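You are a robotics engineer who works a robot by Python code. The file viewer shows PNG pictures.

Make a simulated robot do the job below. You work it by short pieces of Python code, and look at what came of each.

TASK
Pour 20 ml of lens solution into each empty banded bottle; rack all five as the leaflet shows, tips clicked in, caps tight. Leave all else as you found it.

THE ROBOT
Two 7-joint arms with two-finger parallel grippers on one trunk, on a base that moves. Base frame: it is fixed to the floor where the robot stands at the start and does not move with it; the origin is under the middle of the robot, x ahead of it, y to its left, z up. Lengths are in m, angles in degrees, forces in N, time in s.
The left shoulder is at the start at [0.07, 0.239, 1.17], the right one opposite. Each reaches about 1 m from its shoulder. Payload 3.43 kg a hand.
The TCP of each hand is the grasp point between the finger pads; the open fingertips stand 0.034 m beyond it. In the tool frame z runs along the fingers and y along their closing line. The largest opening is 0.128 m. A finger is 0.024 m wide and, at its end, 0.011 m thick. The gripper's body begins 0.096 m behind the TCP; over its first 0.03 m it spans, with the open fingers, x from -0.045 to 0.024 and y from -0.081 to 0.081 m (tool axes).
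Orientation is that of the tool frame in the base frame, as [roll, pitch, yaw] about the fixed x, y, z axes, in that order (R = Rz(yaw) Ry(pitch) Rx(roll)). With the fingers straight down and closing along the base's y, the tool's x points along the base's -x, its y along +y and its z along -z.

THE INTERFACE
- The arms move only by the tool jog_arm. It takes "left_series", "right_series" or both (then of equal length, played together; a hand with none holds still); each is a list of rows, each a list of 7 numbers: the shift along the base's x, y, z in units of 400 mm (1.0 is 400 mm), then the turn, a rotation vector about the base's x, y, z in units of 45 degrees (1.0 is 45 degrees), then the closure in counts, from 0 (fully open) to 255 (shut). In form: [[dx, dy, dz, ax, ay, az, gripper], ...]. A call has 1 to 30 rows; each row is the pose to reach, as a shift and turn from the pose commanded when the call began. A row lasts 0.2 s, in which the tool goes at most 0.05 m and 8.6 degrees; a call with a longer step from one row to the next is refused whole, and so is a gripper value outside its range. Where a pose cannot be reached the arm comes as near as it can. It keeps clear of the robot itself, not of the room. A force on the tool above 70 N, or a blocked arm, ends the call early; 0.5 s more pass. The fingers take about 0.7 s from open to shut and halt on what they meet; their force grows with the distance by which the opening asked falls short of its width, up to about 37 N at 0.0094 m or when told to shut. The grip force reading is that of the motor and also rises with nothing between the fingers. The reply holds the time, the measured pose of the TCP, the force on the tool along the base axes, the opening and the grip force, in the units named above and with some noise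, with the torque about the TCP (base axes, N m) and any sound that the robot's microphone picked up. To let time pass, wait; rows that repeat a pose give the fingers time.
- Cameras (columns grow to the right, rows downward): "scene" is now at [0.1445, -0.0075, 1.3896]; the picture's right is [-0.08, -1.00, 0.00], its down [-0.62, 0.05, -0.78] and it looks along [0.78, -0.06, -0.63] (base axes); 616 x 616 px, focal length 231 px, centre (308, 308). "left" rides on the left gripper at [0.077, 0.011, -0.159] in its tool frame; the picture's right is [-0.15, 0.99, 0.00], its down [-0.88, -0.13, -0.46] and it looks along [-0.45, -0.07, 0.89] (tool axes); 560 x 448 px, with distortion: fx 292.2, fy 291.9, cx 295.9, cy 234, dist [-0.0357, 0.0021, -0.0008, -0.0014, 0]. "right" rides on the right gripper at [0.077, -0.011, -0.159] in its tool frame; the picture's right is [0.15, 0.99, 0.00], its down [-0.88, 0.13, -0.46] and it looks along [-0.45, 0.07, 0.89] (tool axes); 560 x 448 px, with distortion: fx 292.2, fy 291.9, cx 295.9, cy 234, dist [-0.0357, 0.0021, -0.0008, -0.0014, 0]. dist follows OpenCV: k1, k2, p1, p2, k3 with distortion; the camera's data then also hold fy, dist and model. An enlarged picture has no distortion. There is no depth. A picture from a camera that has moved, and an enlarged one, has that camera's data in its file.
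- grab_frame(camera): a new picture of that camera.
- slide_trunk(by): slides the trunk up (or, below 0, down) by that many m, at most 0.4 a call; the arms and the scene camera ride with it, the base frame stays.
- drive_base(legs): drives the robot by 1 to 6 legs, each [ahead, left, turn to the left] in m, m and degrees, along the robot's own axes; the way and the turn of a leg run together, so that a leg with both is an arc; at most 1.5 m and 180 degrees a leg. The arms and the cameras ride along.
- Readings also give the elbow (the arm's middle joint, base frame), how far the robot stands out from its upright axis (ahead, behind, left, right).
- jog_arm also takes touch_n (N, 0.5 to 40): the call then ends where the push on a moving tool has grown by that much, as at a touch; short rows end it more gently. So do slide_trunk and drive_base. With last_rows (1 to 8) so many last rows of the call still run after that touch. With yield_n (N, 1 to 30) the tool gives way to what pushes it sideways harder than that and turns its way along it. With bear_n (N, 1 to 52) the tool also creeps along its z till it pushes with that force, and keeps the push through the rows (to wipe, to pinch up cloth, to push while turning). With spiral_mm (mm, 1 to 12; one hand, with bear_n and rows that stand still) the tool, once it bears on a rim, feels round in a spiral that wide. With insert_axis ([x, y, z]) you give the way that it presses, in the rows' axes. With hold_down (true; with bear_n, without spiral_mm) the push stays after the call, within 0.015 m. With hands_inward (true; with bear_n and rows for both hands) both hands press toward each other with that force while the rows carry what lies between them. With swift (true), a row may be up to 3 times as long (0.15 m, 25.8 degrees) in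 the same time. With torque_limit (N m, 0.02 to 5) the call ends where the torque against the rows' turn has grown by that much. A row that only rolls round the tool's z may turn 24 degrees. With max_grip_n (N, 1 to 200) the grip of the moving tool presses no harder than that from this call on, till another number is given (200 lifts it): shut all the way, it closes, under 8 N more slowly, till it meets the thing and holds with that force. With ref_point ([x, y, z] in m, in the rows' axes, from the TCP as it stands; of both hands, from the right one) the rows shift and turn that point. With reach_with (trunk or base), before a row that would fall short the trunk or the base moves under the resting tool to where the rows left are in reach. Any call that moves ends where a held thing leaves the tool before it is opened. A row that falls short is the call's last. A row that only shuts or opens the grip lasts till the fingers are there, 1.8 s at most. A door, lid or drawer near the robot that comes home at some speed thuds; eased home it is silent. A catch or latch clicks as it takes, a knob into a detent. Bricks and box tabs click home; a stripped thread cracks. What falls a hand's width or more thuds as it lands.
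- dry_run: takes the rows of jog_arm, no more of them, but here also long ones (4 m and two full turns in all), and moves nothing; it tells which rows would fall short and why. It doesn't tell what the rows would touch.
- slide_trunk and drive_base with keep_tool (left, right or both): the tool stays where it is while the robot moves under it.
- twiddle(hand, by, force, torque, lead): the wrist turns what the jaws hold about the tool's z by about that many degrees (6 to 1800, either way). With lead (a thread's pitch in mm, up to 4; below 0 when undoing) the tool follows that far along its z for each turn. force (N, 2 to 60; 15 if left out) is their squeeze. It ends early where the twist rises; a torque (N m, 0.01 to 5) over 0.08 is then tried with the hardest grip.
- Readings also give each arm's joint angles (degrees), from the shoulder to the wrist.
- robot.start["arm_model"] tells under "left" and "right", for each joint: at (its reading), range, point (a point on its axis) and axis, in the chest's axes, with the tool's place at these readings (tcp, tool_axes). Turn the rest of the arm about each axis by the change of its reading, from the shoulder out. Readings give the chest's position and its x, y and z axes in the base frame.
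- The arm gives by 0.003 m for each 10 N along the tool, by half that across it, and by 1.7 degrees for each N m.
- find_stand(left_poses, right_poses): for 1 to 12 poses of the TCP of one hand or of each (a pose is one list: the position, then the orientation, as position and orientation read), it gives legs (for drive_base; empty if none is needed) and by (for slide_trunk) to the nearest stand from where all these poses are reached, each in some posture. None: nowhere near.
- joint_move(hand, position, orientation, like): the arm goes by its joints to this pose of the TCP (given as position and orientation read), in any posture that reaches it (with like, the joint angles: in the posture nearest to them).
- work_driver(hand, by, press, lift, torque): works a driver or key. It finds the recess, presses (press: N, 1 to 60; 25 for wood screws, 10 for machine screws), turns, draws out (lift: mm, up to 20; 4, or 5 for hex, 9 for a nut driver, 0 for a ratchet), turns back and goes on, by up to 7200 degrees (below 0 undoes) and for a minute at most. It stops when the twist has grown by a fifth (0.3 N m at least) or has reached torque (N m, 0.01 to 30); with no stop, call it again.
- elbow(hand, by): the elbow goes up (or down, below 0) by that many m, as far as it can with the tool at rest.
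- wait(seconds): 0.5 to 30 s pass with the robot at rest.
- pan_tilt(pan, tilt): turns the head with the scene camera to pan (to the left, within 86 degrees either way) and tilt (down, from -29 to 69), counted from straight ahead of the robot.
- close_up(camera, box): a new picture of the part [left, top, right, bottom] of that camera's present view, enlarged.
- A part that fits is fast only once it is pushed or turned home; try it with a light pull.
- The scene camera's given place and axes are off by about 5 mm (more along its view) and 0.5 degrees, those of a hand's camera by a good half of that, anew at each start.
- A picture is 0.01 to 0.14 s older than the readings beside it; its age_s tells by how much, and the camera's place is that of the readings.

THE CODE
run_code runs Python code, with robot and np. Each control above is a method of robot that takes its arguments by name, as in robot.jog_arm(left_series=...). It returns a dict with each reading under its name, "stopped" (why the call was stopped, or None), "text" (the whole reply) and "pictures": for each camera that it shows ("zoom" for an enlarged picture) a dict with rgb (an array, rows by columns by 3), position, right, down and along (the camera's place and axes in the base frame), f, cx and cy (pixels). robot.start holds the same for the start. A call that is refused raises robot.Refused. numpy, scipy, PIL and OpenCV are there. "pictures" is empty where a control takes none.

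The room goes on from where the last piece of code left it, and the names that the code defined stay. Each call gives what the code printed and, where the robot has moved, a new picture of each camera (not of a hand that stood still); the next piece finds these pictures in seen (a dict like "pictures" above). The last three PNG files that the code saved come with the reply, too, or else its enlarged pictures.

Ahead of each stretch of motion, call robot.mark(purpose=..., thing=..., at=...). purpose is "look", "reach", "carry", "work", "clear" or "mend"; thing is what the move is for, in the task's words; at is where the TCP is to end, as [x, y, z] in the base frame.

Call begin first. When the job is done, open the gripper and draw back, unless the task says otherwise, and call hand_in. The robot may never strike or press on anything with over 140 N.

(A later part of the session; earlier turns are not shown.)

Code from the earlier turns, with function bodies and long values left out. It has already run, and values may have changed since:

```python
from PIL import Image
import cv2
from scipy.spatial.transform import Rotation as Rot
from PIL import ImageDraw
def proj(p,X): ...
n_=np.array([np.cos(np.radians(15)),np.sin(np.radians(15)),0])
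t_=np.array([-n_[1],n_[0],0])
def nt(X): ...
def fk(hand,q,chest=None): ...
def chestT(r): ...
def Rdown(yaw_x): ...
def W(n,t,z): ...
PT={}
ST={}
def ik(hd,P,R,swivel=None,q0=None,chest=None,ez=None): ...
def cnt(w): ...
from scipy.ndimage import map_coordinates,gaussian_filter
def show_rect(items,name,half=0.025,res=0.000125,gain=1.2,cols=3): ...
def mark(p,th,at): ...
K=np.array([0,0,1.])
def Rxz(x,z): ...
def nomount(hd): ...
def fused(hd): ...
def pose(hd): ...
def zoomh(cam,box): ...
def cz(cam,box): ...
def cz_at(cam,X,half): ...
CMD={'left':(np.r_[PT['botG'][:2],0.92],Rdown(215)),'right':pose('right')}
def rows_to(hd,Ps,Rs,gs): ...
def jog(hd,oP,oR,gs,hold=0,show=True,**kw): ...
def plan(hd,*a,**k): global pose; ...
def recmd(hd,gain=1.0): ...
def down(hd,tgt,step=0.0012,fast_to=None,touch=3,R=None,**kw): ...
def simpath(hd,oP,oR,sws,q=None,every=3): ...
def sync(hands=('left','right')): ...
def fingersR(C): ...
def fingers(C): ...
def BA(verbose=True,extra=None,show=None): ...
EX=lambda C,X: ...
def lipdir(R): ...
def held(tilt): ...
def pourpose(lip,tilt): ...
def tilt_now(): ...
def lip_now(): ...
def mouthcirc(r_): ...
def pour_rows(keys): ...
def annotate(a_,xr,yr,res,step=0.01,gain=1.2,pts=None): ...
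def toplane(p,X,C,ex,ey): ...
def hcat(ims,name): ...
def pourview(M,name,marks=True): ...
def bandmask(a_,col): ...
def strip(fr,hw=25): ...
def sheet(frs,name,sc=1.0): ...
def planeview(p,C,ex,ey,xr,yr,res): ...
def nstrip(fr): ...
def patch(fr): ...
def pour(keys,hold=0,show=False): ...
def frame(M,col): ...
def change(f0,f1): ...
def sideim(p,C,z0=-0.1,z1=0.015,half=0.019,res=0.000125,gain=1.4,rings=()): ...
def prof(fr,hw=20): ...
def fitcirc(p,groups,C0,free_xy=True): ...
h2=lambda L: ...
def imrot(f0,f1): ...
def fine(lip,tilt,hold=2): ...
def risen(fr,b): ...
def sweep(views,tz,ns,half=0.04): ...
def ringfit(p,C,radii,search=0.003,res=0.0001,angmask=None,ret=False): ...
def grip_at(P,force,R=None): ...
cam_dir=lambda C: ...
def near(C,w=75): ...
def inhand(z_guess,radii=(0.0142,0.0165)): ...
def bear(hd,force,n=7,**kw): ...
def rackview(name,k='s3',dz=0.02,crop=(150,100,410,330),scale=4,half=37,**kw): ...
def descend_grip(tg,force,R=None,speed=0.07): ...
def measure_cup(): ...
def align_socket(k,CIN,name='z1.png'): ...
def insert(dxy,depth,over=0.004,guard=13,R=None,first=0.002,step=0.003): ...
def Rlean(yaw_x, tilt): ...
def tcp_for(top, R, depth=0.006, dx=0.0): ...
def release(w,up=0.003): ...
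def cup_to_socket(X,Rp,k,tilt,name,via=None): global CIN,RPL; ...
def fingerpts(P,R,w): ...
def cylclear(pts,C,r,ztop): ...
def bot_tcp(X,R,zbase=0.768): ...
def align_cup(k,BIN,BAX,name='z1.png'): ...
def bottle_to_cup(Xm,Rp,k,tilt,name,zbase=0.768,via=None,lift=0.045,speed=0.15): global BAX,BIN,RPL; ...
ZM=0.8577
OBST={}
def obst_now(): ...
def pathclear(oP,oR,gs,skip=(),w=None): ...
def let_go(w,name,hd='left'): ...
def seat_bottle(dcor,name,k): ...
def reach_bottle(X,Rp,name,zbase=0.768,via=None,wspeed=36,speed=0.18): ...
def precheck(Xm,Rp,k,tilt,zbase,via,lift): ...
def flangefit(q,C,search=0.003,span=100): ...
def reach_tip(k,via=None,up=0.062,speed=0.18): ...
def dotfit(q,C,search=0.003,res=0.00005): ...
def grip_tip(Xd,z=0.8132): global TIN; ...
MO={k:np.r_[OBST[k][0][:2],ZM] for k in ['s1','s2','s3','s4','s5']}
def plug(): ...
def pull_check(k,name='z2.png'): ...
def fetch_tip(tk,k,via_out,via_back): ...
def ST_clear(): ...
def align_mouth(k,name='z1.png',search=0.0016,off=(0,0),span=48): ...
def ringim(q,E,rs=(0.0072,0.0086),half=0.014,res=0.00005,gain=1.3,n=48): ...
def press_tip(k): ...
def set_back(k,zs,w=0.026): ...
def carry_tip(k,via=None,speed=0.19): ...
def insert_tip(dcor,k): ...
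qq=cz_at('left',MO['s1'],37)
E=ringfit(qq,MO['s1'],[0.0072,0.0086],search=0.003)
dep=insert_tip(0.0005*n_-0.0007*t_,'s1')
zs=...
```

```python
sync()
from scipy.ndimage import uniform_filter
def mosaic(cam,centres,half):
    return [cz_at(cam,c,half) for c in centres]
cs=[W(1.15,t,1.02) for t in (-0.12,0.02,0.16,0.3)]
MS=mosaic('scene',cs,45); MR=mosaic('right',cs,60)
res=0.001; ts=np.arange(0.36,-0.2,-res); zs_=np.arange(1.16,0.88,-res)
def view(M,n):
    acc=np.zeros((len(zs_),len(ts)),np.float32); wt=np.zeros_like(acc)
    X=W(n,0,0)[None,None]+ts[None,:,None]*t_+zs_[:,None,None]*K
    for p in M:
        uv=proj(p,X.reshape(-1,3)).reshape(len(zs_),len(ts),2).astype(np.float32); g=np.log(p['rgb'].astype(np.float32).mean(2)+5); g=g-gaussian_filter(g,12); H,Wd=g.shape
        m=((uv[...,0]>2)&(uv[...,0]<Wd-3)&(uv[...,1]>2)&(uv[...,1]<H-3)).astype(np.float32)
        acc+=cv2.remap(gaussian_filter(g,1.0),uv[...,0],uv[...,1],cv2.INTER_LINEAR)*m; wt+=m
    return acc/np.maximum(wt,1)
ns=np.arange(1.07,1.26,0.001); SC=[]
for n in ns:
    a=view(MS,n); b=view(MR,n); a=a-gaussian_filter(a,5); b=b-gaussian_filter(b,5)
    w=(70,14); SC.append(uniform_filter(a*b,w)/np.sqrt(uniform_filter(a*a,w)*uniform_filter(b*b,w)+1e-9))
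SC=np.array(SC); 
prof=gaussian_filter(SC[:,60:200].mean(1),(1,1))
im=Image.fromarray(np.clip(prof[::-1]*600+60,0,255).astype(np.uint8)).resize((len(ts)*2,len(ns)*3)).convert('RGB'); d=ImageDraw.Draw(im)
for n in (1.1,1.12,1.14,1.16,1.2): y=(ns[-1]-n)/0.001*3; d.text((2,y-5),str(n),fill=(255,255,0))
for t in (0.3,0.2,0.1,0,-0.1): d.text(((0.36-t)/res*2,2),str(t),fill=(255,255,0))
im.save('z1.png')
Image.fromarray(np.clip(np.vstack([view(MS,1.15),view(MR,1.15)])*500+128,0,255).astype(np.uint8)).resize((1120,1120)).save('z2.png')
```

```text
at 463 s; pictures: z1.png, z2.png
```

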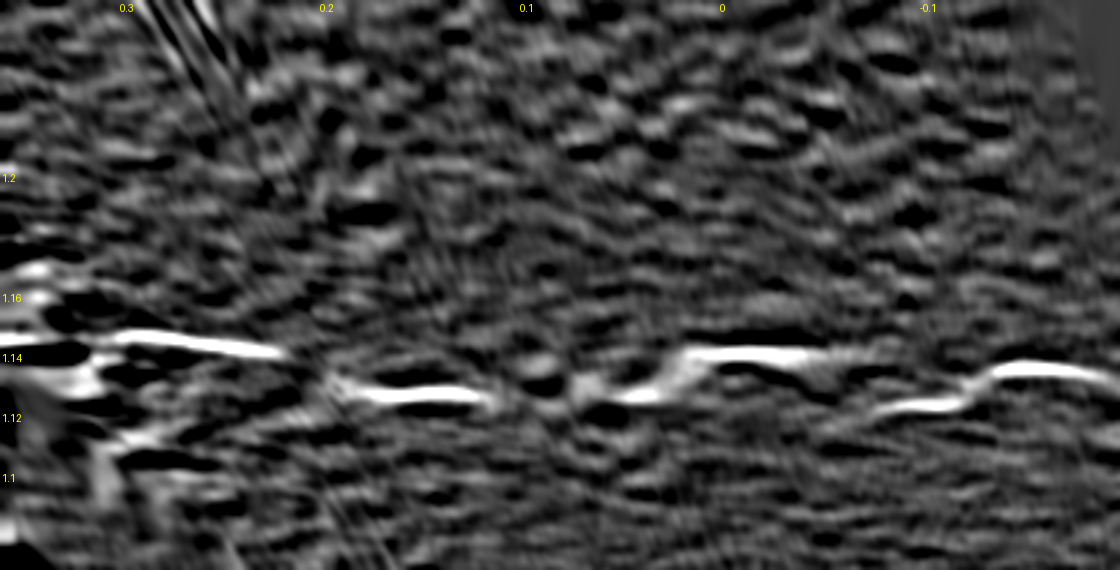

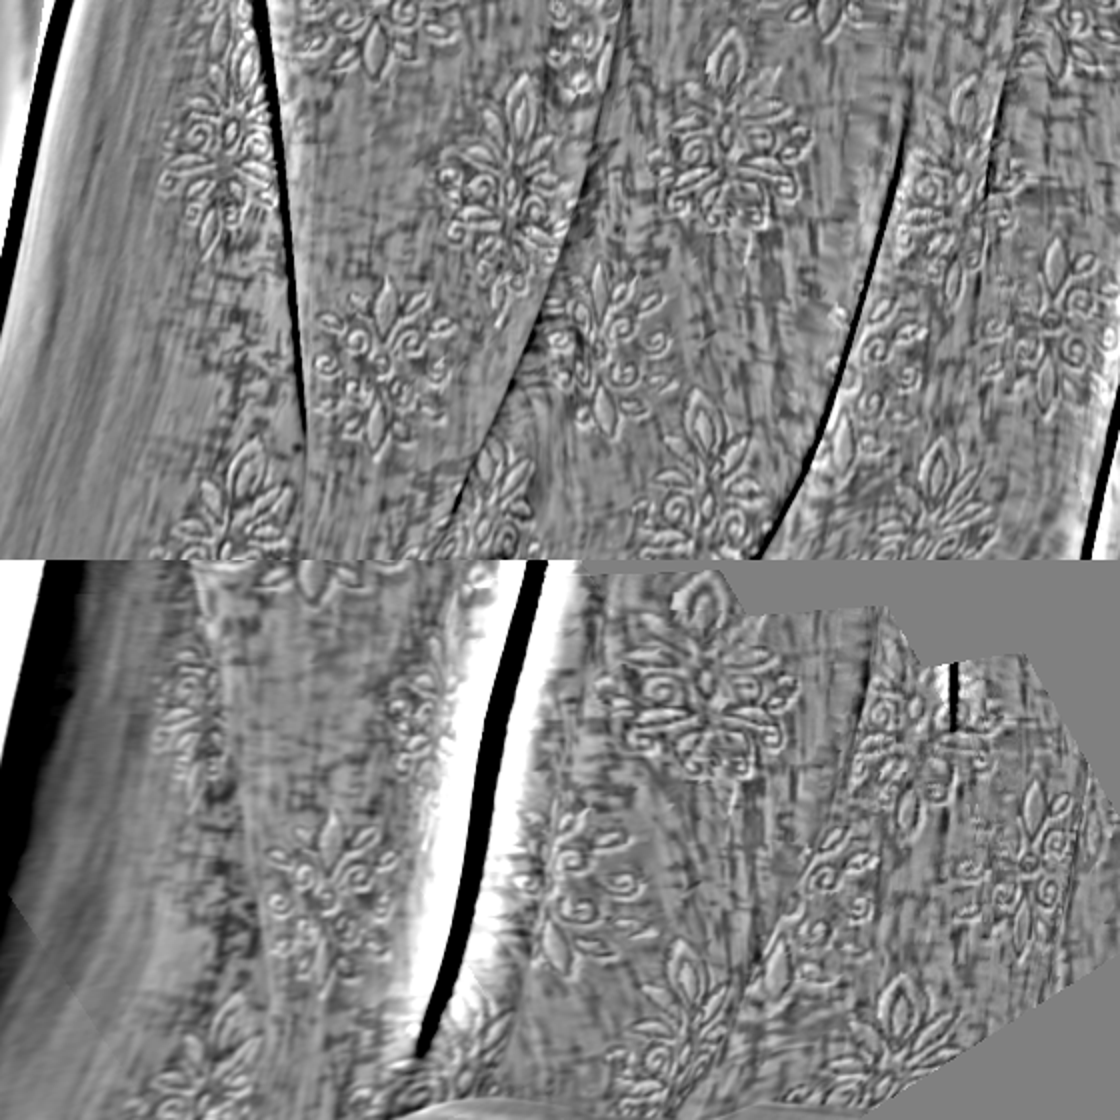

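```python
T,pts=fk('left',ST['left_joint angles'],chestT(ST)); P,R=pose('left'); wr=P-0.236*R[:,2]; print([nt(p).round(3) for p in pts],nt(wr))
fa=wr-pts[3]; fh=np.r_[fa[:2],0]; fh/=np.linalg.norm(fh); ax=np.cross(K,fh); print('forearm heading (desk)',np.degrees(np.arctan2(fh@t_,fh@n_)))
def cylpts(r,h): return np.array([wr+s*h*ax+r*(np.cos(a)*fh+np.sin(a)*K) for s in(-1,1) for a in np.linspace(0,2*np.pi,30,endpoint=False)])
ims=[]
for cam,half in(('right',60),('scene',38)):
    q=cz_at(cam,wr-0.04*K,half); im=Image.fromarray(np.clip(q['rgb']*1.6,0,255).astype(np.uint8)); s=1.4 if cam=='right' else 1.02
    im=im.resize((int(im.width*s),int(im.height*s)),Image.LANCZOS); d=ImageDraw.Draw(im)
    for u,v in proj(q,cylpts(0.04,0.045))*s: d.ellipse([u-1,v-1,u+1,v+1],fill=(255,0,0))
    ims.append(im)
hcat(ims,'z1.png')
```

```text
[array([0.4  , 0.012, 1.382]), array([0.4  , 0.088, 1.382]), array([0.457, 0.197, 1.343]), array([0.614, 0.433, 1.241]), array([0.711, 0.392, 1.2  ]), array([0.879, 0.251, 1.136]), array([0.879, 0.251, 1.081])] [0.8844 0.2509 1.133 ]
forearm heading (desk) -34.0141588303525
at 463 s; pictures: z1.png
```

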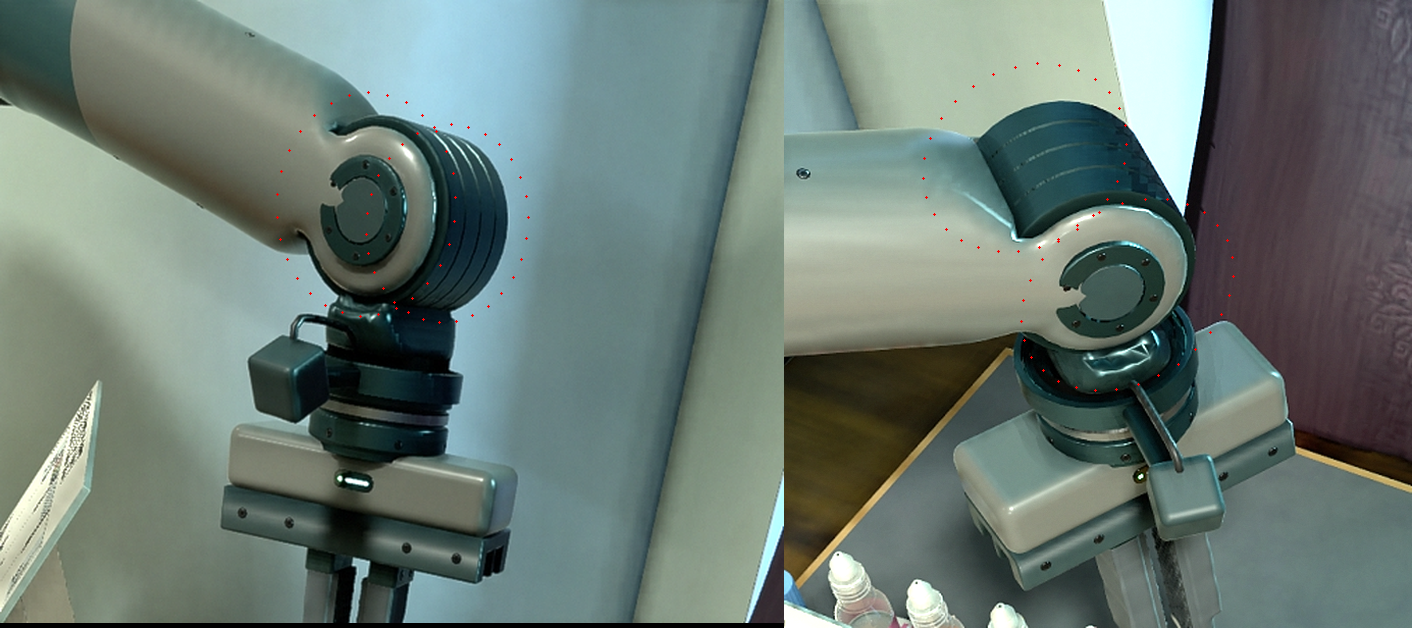

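```python
set_back('s1',zs)
ZN=ZM+0.016; NZ={}; items=[]
for k in ['s1','s2','s3','s4']:
    qq=cz_at('left',np.r_[MO[k][:2],ZN],37); NZ[k]=dotfit(qq,np.r_[MO[k][:2],ZN],search=0.004); print(k,(nt(NZ[k])-nt(MO[k]))*1000); items.append((qq,NZ[k],[0.0022]))
show_rect(items,'z3.png',half=0.012,res=0.0001,gain=1.0,cols=4)
def bodyn(P,R): return max(nt(P+R@np.array([x,y,z]))[0] for x in(-0.045,0.024) for y in(-0.081,0.081) for z in(-0.096,-0.15))
ZCT=0.806; ZCG=0.824
def reach_cap(k,Rp,via,up=0.03,speed=0.18,nmax=1.113):
    C=np.r_[PT[k][:2],ZCT]; tg=C-0.016*K-0.034*Rp[:,2]; hov=tg-0.022*Rp[:,2]; P=CMD['left'][0]
    wps=[(P+up*K,CMD['left'][1])]+via+[(hov+0.03*K-0.012*n_,Rp),(hov,Rp)]
    oP,oR,gs=plan('left',wps,speed=speed,wspeed=40,grip=cnt(0.042),gspan=(0.4,0.8),round_=0.018)
    pc=pathclear(list(oP)+[tg],list(oR)+[Rp],list(gs)+[gs[-1]],skip=(k,)); bn=max(bodyn(a,b) for a,b in zip(list(oP)+[tg],list(oR)+[Rp])); print(len(oP),pc,'body n',round(bn,4))
    assert min([v[0] for v in pc.values()]+[1])>0.004 and bn<nmax
    mark('reach','cap',tg)
    r=jog('left',oP,oR,gs,hold=2); recmd('left',0.5)
    q=cz('left',[235,150,355,246]); X=ringfit(q,C,[0.0115],search=0.004); print('cap vs map',(nt(X)-nt(C))*1000)
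    show_rect([(q,X,[0.0115])],'z1.png',half=0.02,res=0.0001,gain=1.0); return X
Rp=Rdown(195); print(ik('left',np.r_[PT['cap1'][:2],ZCG],Rp,85)[:2])
Xc=reach_cap('cap1',Rp,[(W(0.96,0.21,0.915),Rdown(215))])
```

```text
s1 [ 0.1  1.1 16. ]
s2 [ 3.1 -0.3 16. ]
s3 [-1.6  1.2 16. ]
s4 [ 6.  6. 16.]
(array([ 61.1797,  24.4342, -81.0609,  40.997 ,  74.8886, -68.3086,  18.1513]), np.float64(0.0014177098114644792))
13 {'s1': (0.007, 0), 's2': (0.0245, 0)} body n 1.1076
t=468.0 left P=[0.9828 0.4361 0.8462] nt=[1.0622 0.1669 0.8462] ori=[ 179.95   -0.18 -164.9 ] F=[0.7, 0.3, -0.6] T=[0.01, 0.03, -0.01] w=0.0424 g=0.0 err=[-0.8  1.7  0.2]
    q=[62.0, 28.0, -80.1, 48.8, 73.5, -71.1, 22.2] swivel=84 elbow=[0.7554 0.2562 1.2022] clear=0.115 chestz=1.3811 stopped=None 
cap vs map [-1.2 -1.   0. ]
at 468 s; pictures: scene, right, left, z3.png, z1.png
```

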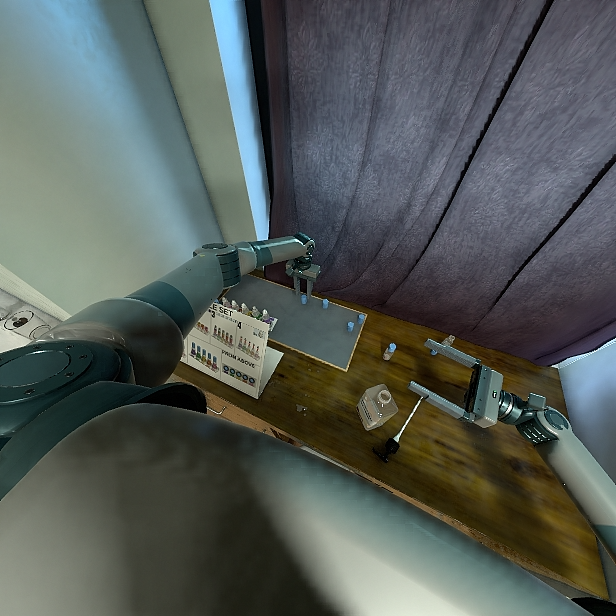

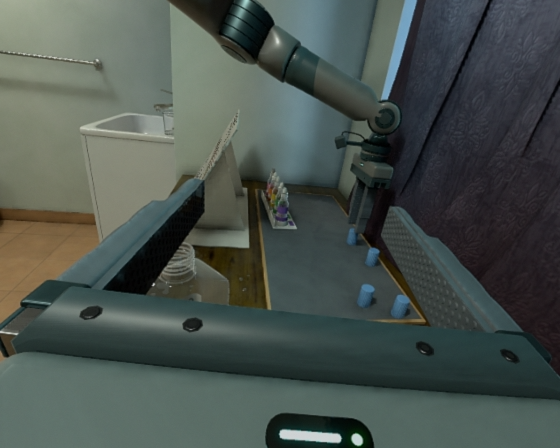

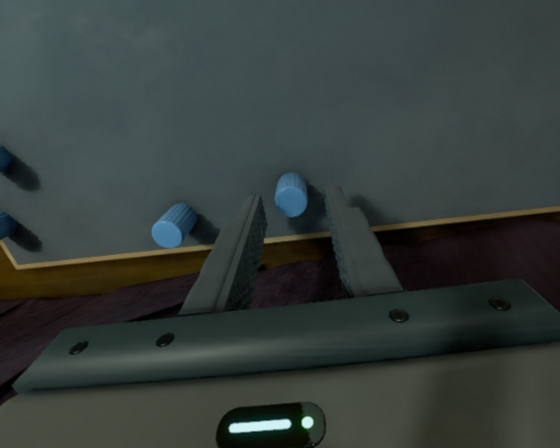

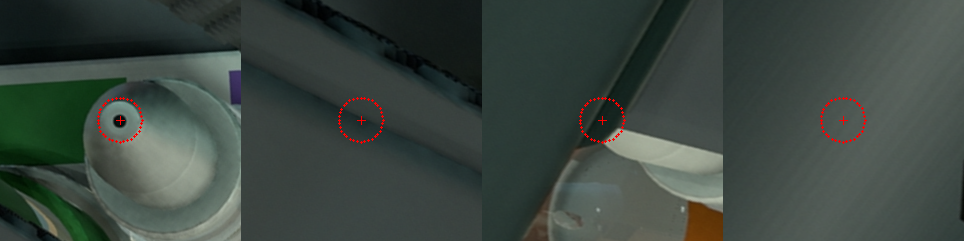

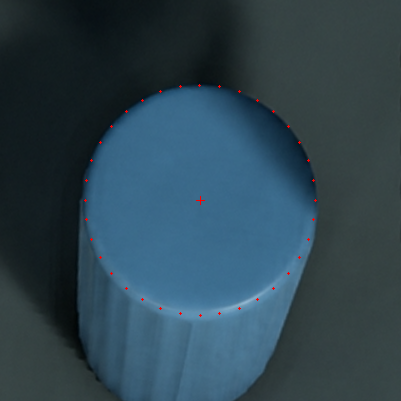

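```python
HC=0.038
def capbot():
    P,R=pose('left'); return P+R@KIN+HC*(R@KAX)
def align_cap(k,name='z1.png',search=0.002,off=(0,0)):
    q=cz('left',[245,145,345,225]); P,R=pose('left'); B=capbot(); C=np.r_[MO[k][:2],ZM+0.0012]+off[0]*n_+off[1]*t_
    a0=np.arctan2(-(q['position']-C)@n_,-(q['position']-C)@t_)
    E=ringfit(q,C,[0.0087],search=search,angmask=lambda th:np.cos(th-a0)>np.cos(np.radians(45)))
    d_=E-B; print(k,'flange vs map',(nt(E)-nt(MO[k]))*1000,'flange-capbottom',nt(d_)*1000)
    qr=cz_at('right',MO[k]+0.012*K,37)
    im=sideim(qr,np.r_[B[:2],ZM],z0=-0.008,z1=0.028,half=0.018,res=0.000064,gain=1.4)
    hcat([ringim(q,E,(0.0087,),half=0.018,res=0.000064),im],name); return d_
def grip_cap(X,Rp,k):
    global KIN,KAX
    tg=X-0.016*K-0.034*Rp[:,2]
    r=descend_grip(tg,200,R=Rp,speed=0.05); recmd('left',0.5)
    P,R=pose('left'); q=cz('left',[235,165,355,261]); Xc_=ringfit(q,X,[0.0117],search=0.003); KIN=R.T@(Xc_-P); KAX=-R.T@K; print('cap top in tool',KIN*1000,KAX); del OBST[k]
    if Rp[2,2]<-0.9999: KAX=np.array([0,0,1.])
def carry_cap(k,RC,via,speed=0.17):
    P,R0=CMD['left']; hover=np.r_[MO[k][:2],ZN+0.003+HC]-RC@KIN
    wps=[(P+0.04*K-0.02*n_,R0)]+via+[(hover+0.014*K+0.035*n_,RC),(hover+0.012*K,RC),(hover,RC)]
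    oP,oR,gs=plan('left',wps,speed=speed,wspeed=40,round_=0.015)
    pc=pathclear(oP,oR,gs,w=0.024,skip=(k,)); bn=max(bodyn(a,b) for a,b in zip(oP,oR))
    bc=min(min((np.linalg.norm((a-C)[:2])-r_-0.012) if a[2]-0.056<zt+0.002 else 1 for a in oP) for kk,(C,r_,zt) in OBST.items())
    print(len(oP),pc,'body n',round(bn,4),'cap clear',round(bc,4)); assert min([v[0] for v in pc.values()]+[bc])>0.006 and bn<1.118
    mark('carry','cap',hover-0.03*K)
    r=jog('left',oP,oR,gs,hold=2); recmd('left',0.5)
    return align_cap(k)
MO['s2']=W(0.8838,0.3003,ZM); MO['s1']=np.r_[NZ['s1'][:2],ZM]
grip_cap(Xc-0.0002*n_,Rp,'cap1')
RC=Rdown(316); print(ik('left',np.r_[MO['s2'][:2],0.934],RC,94)[0])
d_=carry_cap('s2',RC,[(W(1.0,0.21,0.905),Rdown(215))])
```

```text
t=469.8 left P=[0.9827 0.4329 0.8222] nt=[1.0612 0.1638 0.8222] ori=[-179.93   -0.28 -164.93] F=[-0.5, -0.5, 0.0] T=[0.0, -0.03, -0.06] w=0.0223 g=37.0 err=[ 0.1 -0.3 -1.8]
    q=[61.4, 26.2, -82.2, 45.0, 75.1, -68.3, 20.7] swivel=86 elbow=[0.7572 0.2443 1.1939] clear=0.105 chestz=1.3801 stopped=None 
cap top in tool [-0.9306 -0.2045 16.1537] [-0.0049  0.0012  1.    ]
[ 57.9818  63.1811 -78.3893  95.6737  73.9459 -74.5    154.9612]
21 {} body n 1.1036 cap clear -0.0173
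Traceback (most recent call last):
  File "code145", line 31, in <module>
    d_=carry_cap('s2',RC,[(W(1.0,0.21,0.905),Rdown(215))])
  File "code145", line 24, in carry_cap
    print(len(oP),pc,'body n',round(bn,4),'cap clear',round(bc,4)); assert min([v[0] for v in pc.values()]+[bc])>0.006 and bn<1.118
                                                                           ^^^^^^^^^^^^^^^^^^^^^^^^^^^^^^^^^^^^^^^^^^^^^^^^^^^^^^^^
AssertionError
at 470 s; pictures: scene, left, 847_zoom.png
```

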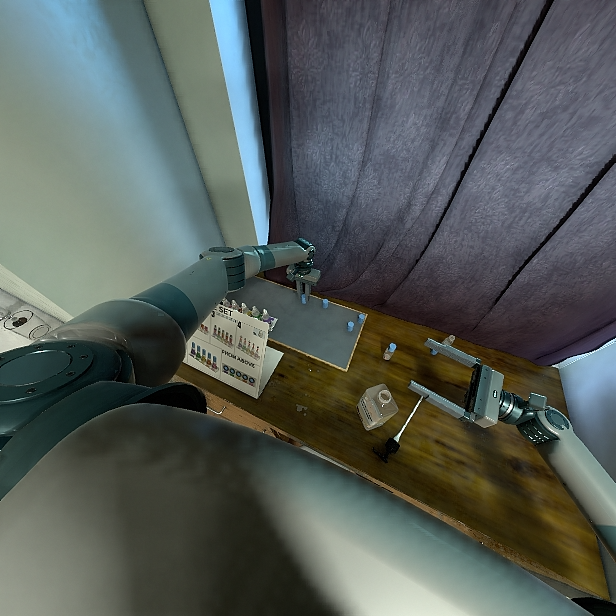

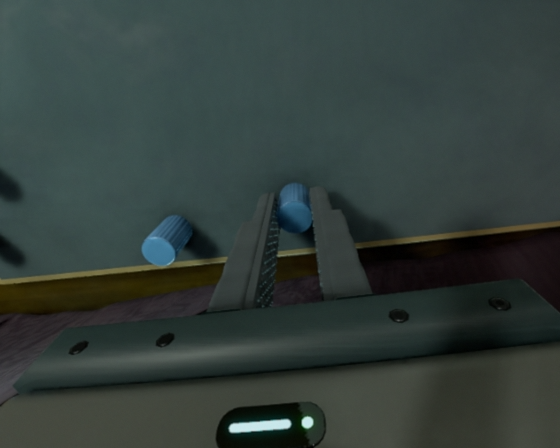

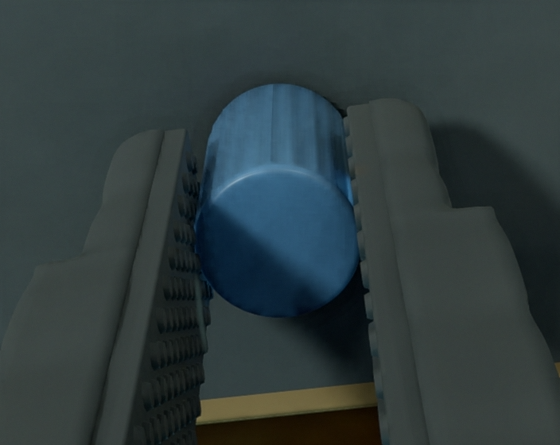

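```python
def carry_cap(k,RC,via,speed=0.17):
    P,R0=CMD['left']; hover=np.r_[MO[k][:2],ZN+0.003+HC]-RC@KIN
    wps=[(P+0.04*K-0.02*n_,R0)]+via+[(hover+0.016*K+0.035*n_,RC),(hover+0.014*K,RC),(hover,RC)]
    oP,oR,gs=plan('left',wps,speed=speed,wspeed=40,round_=0.015)
    pc=pathclear(oP,oR,gs,w=0.024,skip=(k,)); bn=max(bodyn(a,b) for a,b in zip(oP,oR))
    bc=min(min((np.linalg.norm((a-C)[:2])-r_-0.012) if a[2]-0.056<zt+0.002 else 1 for a in oP) for kk,(C,r_,zt) in OBST.items() if kk!=k)
    print(len(oP),pc,'body n',round(bn,4),'cap clear',round(bc,4)); assert min([v[0] for v in pc.values()]+[bc])>0.006 and bn<1.118
    mark('carry','cap',hover-0.03*K)
    r=jog('left',oP,oR,gs,hold=2); recmd('left',0.5)
    return align_cap(k)
d_=carry_cap('s2',RC,[(W(1.0,0.21,0.905),Rdown(215))])
qr=rackview('z2.png','s2',dz=0.055,crop=(170,100,390,380),scale=3.5,half=37)
```

```text
21 {} body n 1.1036 cap clear 0.0285
t=475.3 left P=[0.7772 0.5176 0.9325] nt=[0.8847 0.2988 0.9325] ori=[-179.93    0.4   -43.86] F=[-0.3, -0.4, 0.0] T=[-0.02, -0.02, 0.02] w=0.0223 g=37.5 err=[ 0.7 -0.4  1.7]
    q=[52.6, 62.5, -70.7, 96.3, 71.5, -77.8, 154.8] swivel=90 elbow=[0.5929 0.4522 1.2538] clear=0.136 chestz=1.3816 stopped=None 
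s2 flange vs map [-0.2 -0.6  1.2] flange-capbottom [ -0.6  -0.3 -19.5]
at 475 s; pictures: scene, right, left, z1.png, z2.png
```

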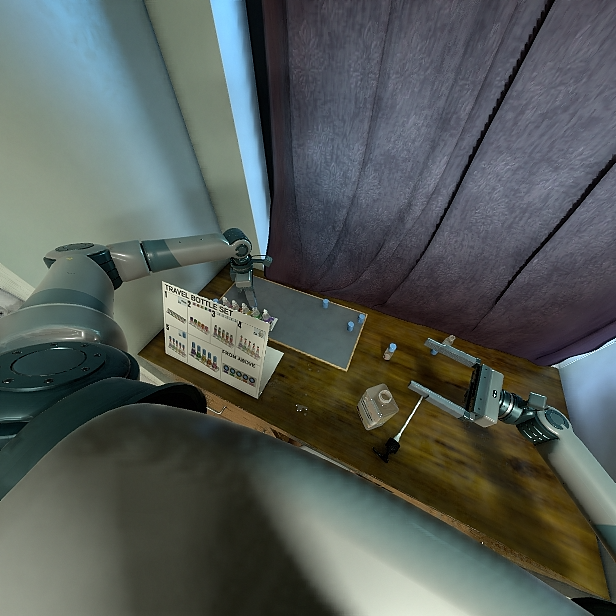

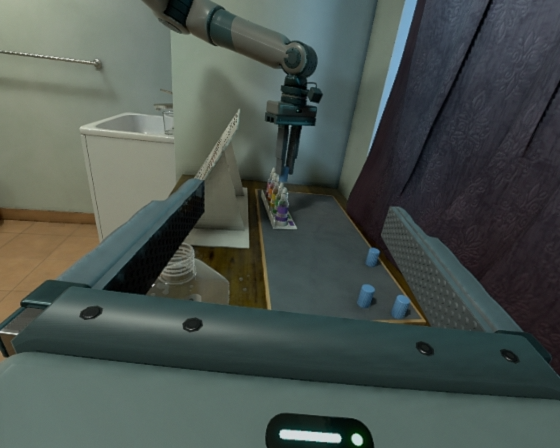

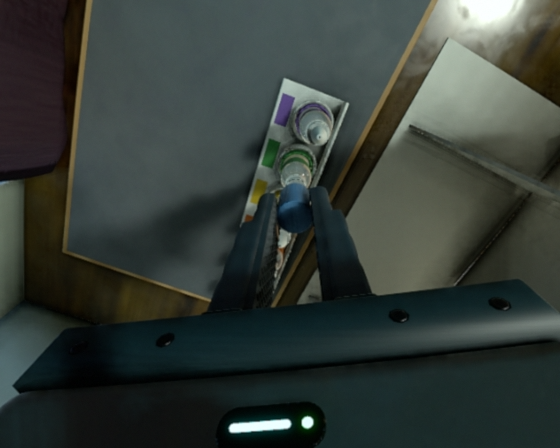

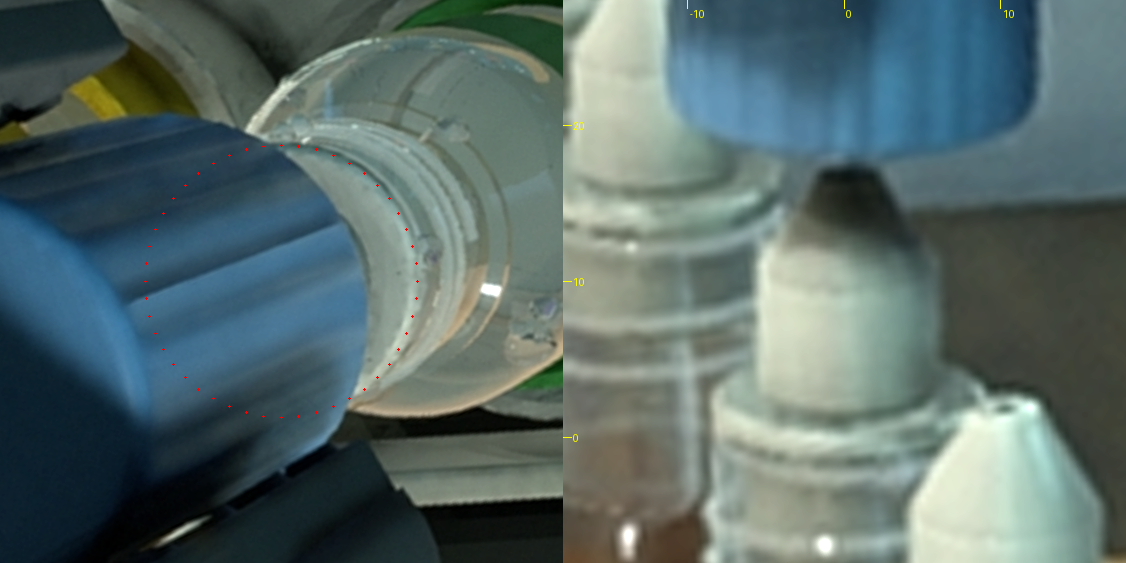

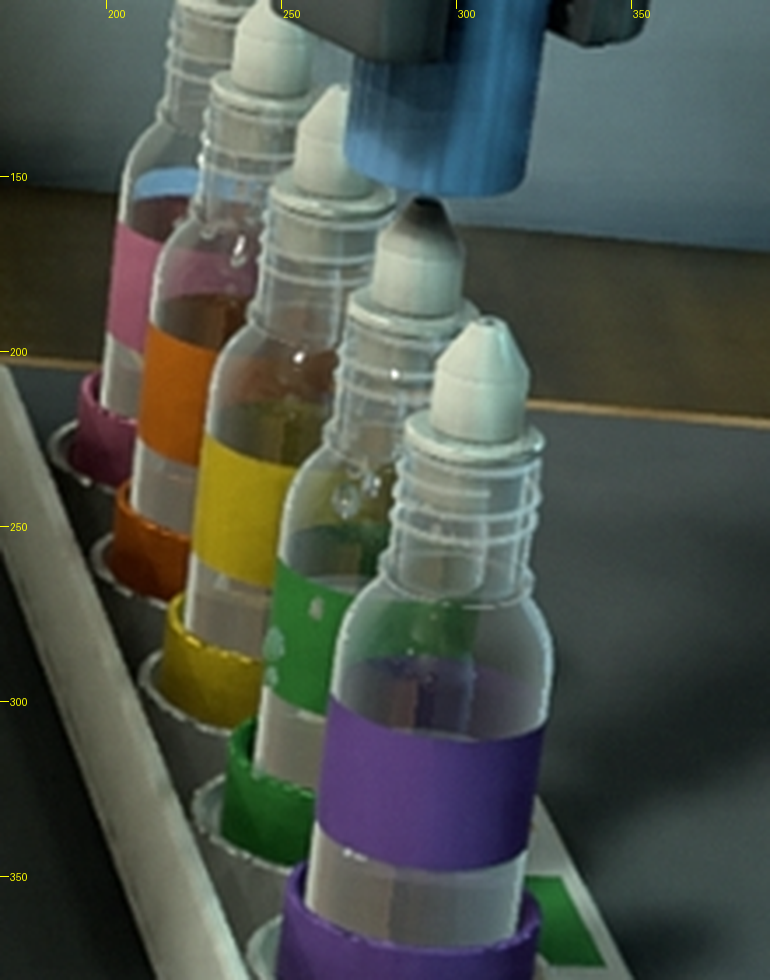

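```python
def set_cap(dcor,k,R,free=0.019,zend=-0.016):
    Pm=pose('left')[0]; Pc=np.r_[(Pm+dcor)[:2],Pm[2]]; h=capbot()[2]-ZM
    zs=np.r_[np.linspace(0.002,h-0.003,max(2,int(np.ceil((h-0.003)/0.005)))),np.arange(h,h-zend+0.0001,0.003)]
    mark('carry','cap',Pc-(h+0.008)*K)
    r=jog('left',[Pc-z*K for z in zs],[R]*len(zs),[255]*len(zs),touch_n=4)
    dep=ZM-capbot()[2]; print('cap bottom below mouth mm',round(dep*1000,1)); return dep
dep=set_cap(-0.0005*n_-0.0002*t_,'s2',RC)
qr=rackview('z2.png','s2',dz=0.055,crop=(170,100,390,380),scale=3.5,half=37)
```

```text
t=478.3 left P=[0.7765 0.5152 0.899 ] nt=[0.8834 0.2967 0.899 ] ori=[-179.93    0.5   -43.88] F=[0.1, 1.1, 1.3] T=[0.06, 0.02, 0.04] w=0.0223 g=36.9 err=[-0.3 -2.   2.1]
    q=[50.0, 60.8, -71.2, 93.5, 69.6, -74.9, 154.2] swivel=91 elbow=[0.5948 0.4452 1.2384] clear=0.109 chestz=1.3816 stopped=stopped in row 10 (left hand): the force on the tool changed by as much as was asked; the commanded pose now lies on the row's line, as far along as the tool got ["stopped in row 10 (left hand): the force on the tool changed by as much as was asked; the commanded pose now lies on the row's line, as far along as the tool got"]
cap bottom below mouth mm 12.9
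at 478 s; pictures: scene, right, left, z2.png
```

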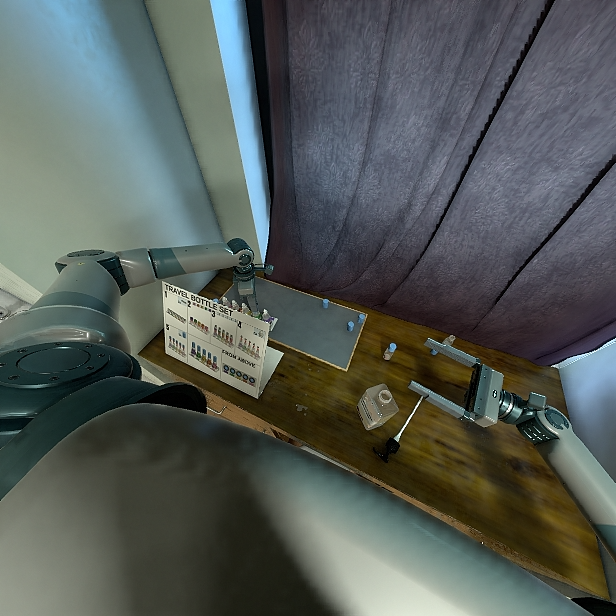

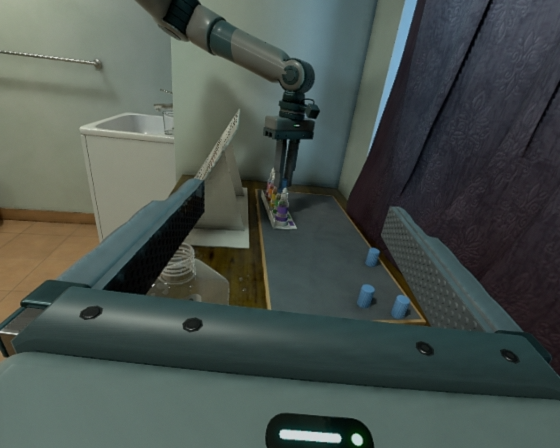

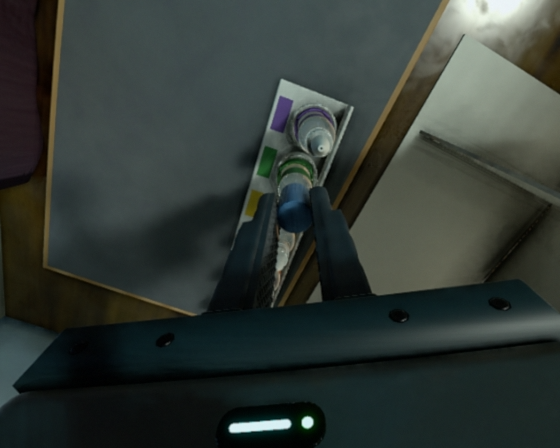

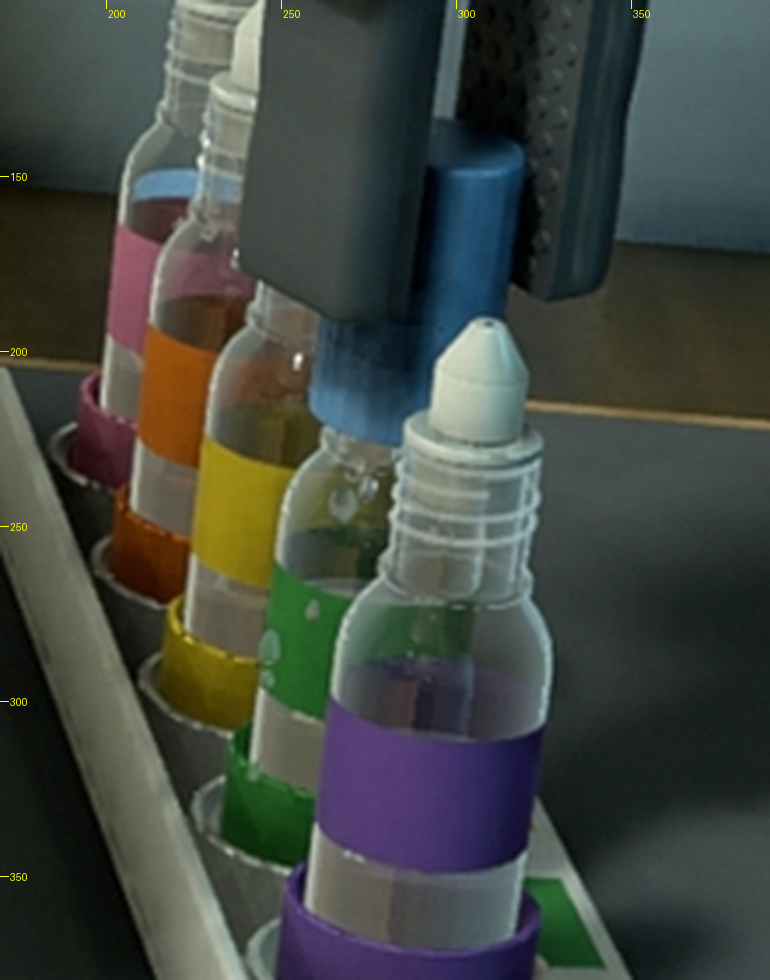

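```python
def screw(deg,force,tl,step=20,pre=2,post=0,dxy=np.zeros(3),R0=None,name='cap'):
    P,R=CMD['left']; R0=R if R0 is None else R0; P1=P+np.r_[dxy[:2],0]; n=int(np.ceil(deg/step))
    Rs=[R0]*pre+[Rot.from_rotvec(R0[:,2]*np.radians(deg*i/n)).as_matrix()@R0 for i in range(1,n+1)]; Rs+= [Rs[-1]]*post
    j0=ST['left_joint angles'][6]; z0=capbot()[2]
    mark('work',name,P1-0.003*K)
    kw=dict(bear_n=force); 
    if tl: kw['torque_limit']=tl
    r=jog('left',[P1]*len(Rs),Rs,[255]*len(Rs),**kw)
    Pm,Rm=pose('left'); F=np.array(r['left_wrist_force']); CMD['left']=(np.r_[P1[:2],Pm[2]-0.00045*max(0,F[2])],Rm if r['stopped'] else Rs[-1])
    print('   turned',round(j0-ST['left_joint angles'][6],1),'cap below mouth',round((ZM-capbot()[2])*1000,1),'Tz',r['left_torque'][2],'Fz',F[2]); return r
r=screw(120,25,0.3,dxy=0.0015*t_-0.0005*n_,R0=RC)
qr=rackview('z2.png','s2',dz=0.055,crop=(170,100,390,380),scale=3.5,half=37)
```

```text
t=480.9 left P=[0.7767 0.5169 0.8977] nt=[0.884  0.2982 0.8977] ori=[ 179.87   -0.55 -163.91] F=[-3.1, -1.5, 23.5] T=[-0.13, 0.27, -0.01] w=0.0223 g=36.9 err=[ 1.1  0.3 -1.3]
    q=[53.9, 60.9, -77.1, 92.0, 72.1, -72.3, 33.8] swivel=94 elbow=[0.6001 0.4432 1.2487] clear=0.11 chestz=1.3801 stopped=None 
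   turned 120.4 cap below mouth 14.2 Tz -0.01 Fz 23.5
at 481 s; pictures: scene, right, left, z2.png
```

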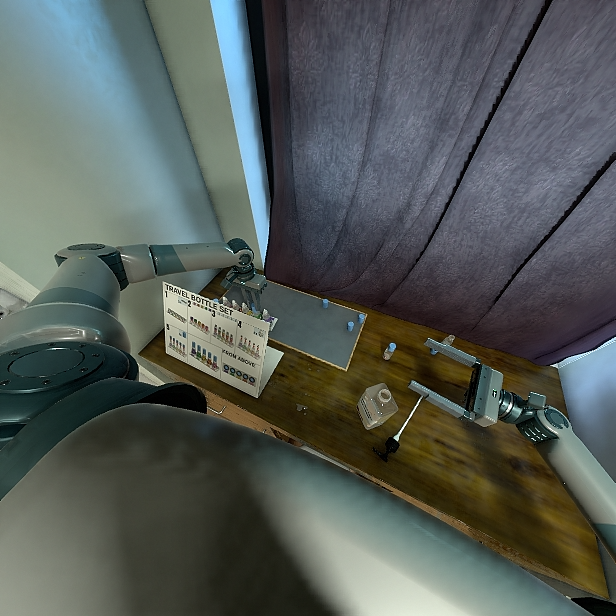

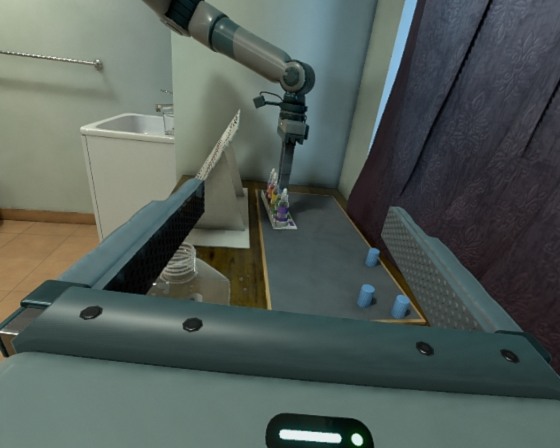

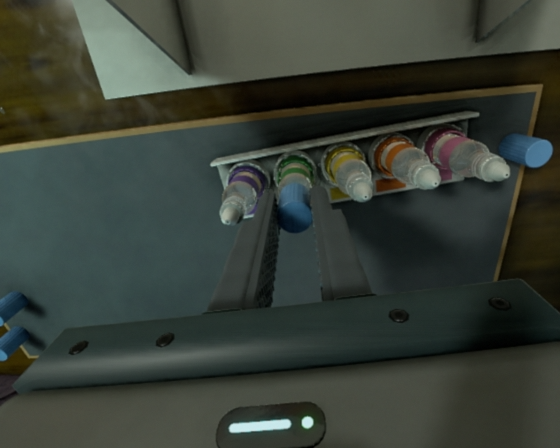

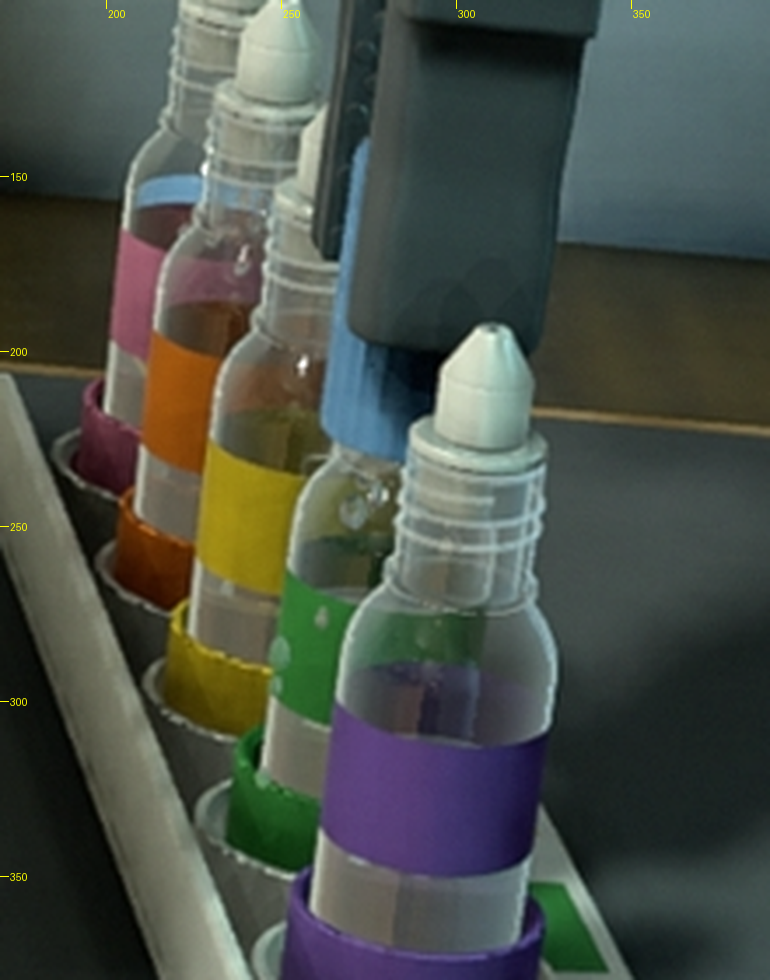

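```python
r=screw(195,25,0.15,step=16.3,pre=0,dxy=-0.0006*n_)
print(r['text'][-200:])
qr=rackview('z2.png','s2',dz=0.055,crop=(170,100,390,380),scale=3.5,half=37)
```

```text
t=484.0 left P=[0.7762 0.5174 0.8952] nt=[0.8837 0.2989 0.8952] ori=[179.99  -0.57   1.13] F=[-2.7, 0.1, 23.1] T=[-0.02, 0.27, 0.0] w=0.0223 g=37.5 err=[1.2 1.  8.1]
    q=[60.1, 61.9, -86.8, 92.6, 73.9, -67.1, -159.6] swivel=100 elbow=[0.6059 0.447  1.2685] clear=0.113 chestz=1.3801 stopped=None 
   turned 193.4 cap below mouth 16.7 Tz 0.0 Fz 23.1
ands out: [0.644, 0.299, 0.674, 0.637]
chest position: [0.3601, -0.0608, 1.3801]
chest axes: [[0.9692, 0.2464, -0.0009], [-0.2464, 0.9692, 0.0011], [0.0011, -0.0008, 1.0]]
head pan, tilt: [24.9, 52.0]
at 484 s; pictures: scene, right, left, z2.png
```

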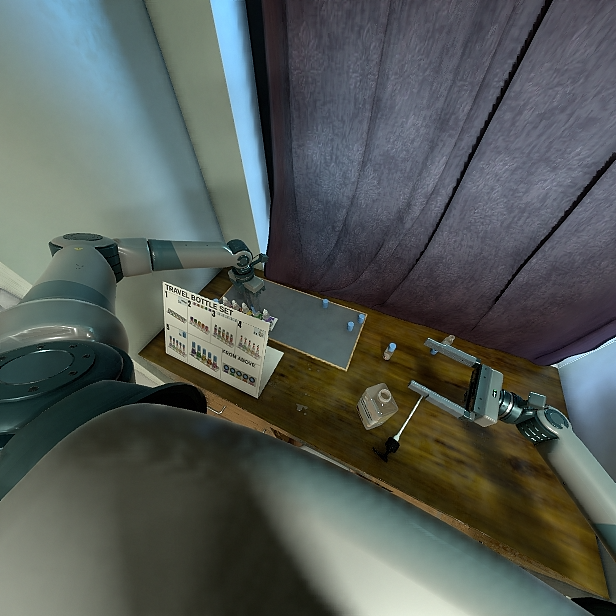

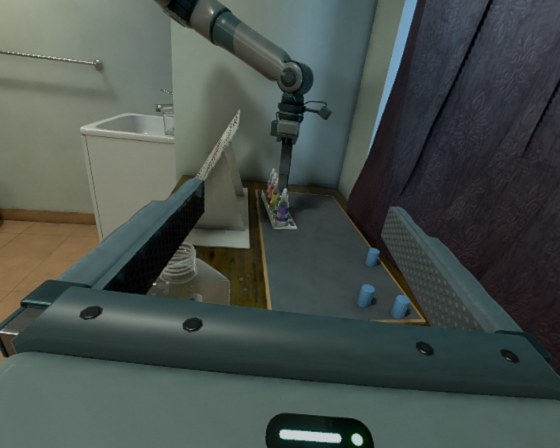

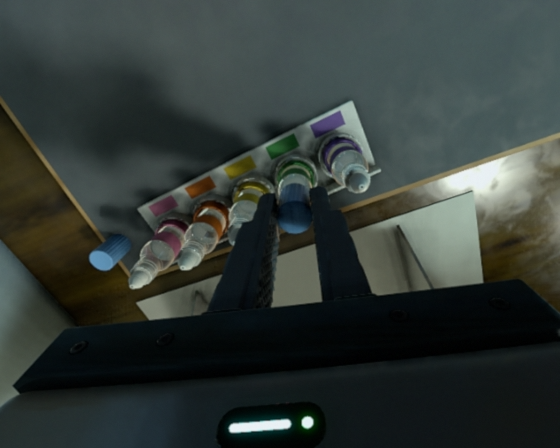

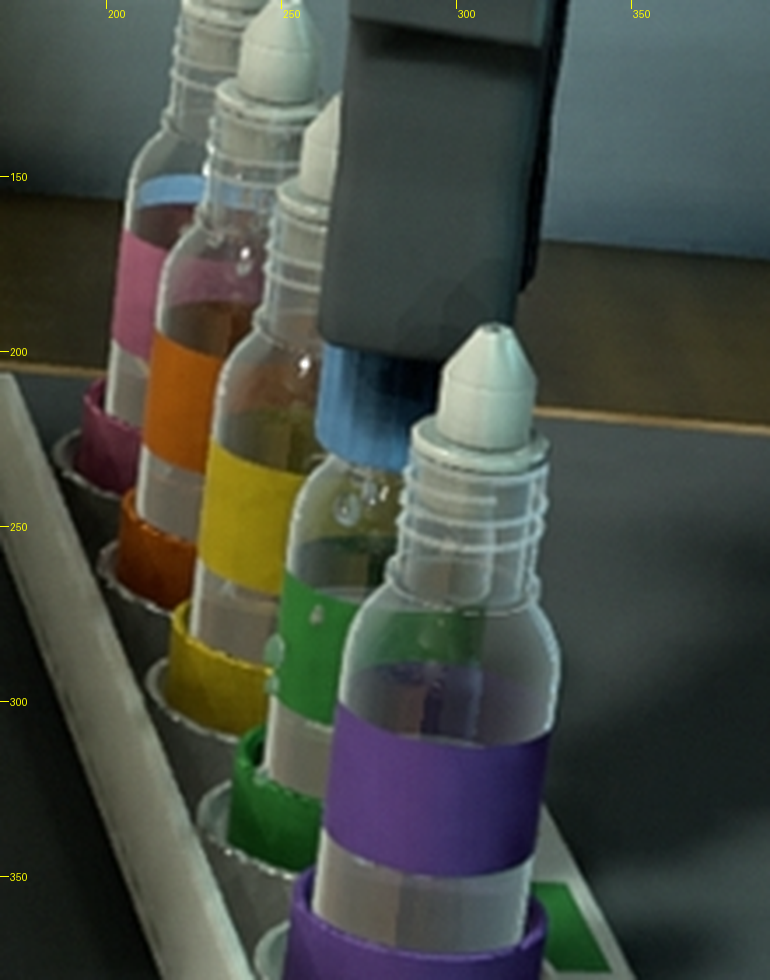

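```python
def rewind(deg,w=0.030,step=22.5):
    P,R=CMD['left']; Pm=pose('left')[0]; Q=np.r_[P[:2],Pm[2]+0.0004]; n=int(np.ceil(deg/step))
    Rs=[Rot.from_rotvec(-R[:,2]*np.radians(deg*i/n)).as_matrix()@R for i in range(1,n+1)]
    mark('work','cap',Q)
    r=jog('left',[(P+Q)/2,Q,Q]+[Q]*n+[Q,Q],[R]*3+Rs+[Rs[-1]]*2,[255,255,cnt(w)]+[cnt(w)]*n+[cnt(w),255],max_grip_n=200); return r
r=rewind(180)
print('cap below mouth',(ZM-capbot()[2])*1000)
qr=rackview('z1.png','s2',dz=0.055,crop=(170,100,390,380),scale=3.5,half=37)
r=screw(170,25,0.12,step=12,pre=2)
print(r['text'][-200:])
qr=rackview('z2.png','s2',dz=0.055,crop=(170,100,390,380),scale=3.5,half=37)
```

```text
t=487.5 left P=[0.7761 0.5184 0.8943] nt=[0.8838 0.2998 0.8943] ori=[-179.91   -0.37 -178.91] F=[-0.7, 0.3, 0.3] T=[-0.01, 0.02, -0.01] w=0.0223 g=36.3 err=[ 1.1  2.  -1.3]
    q=[50.7, 61.0, -72.9, 92.8, 70.4, -73.6, 18.6] swivel=92 elbow=[0.5949 0.4472 1.2394] clear=0.105 chestz=1.3805 stopped=None 
cap below mouth 17.546395139921287
t=491.7 left P=[0.7782 0.517  0.8928] nt=[0.8855 0.2979 0.8928] ori=[179.75  -0.45  11.13] F=[-0.1, -0.4, 25.2] T=[-0.13, 0.04, 0.02] w=0.0223 g=37.1 err=[ 3.2  0.6 -2.8]
    q=[57.1, 61.4, -82.6, 92.0, 73.0, -68.4, -150.5] swivel=97 elbow=[0.6027 0.4449 1.2595] clear=0.11 chestz=1.3809 stopped=None 
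   turned 169.1 cap below mouth 19.0 Tz 0.02 Fz 25.2
ands out: [0.648, 0.299, 0.673, 0.637]
chest position: [0.3594, -0.0612, 1.3809]
chest axes: [[0.9692, 0.2463, -0.0009], [-0.2463, 0.9692, 0.0013], [0.0012, -0.0011, 1.0]]
head pan, tilt: [24.9, 52.0]
at 492 s; pictures: scene, right, left, z1.png, z2.png
```

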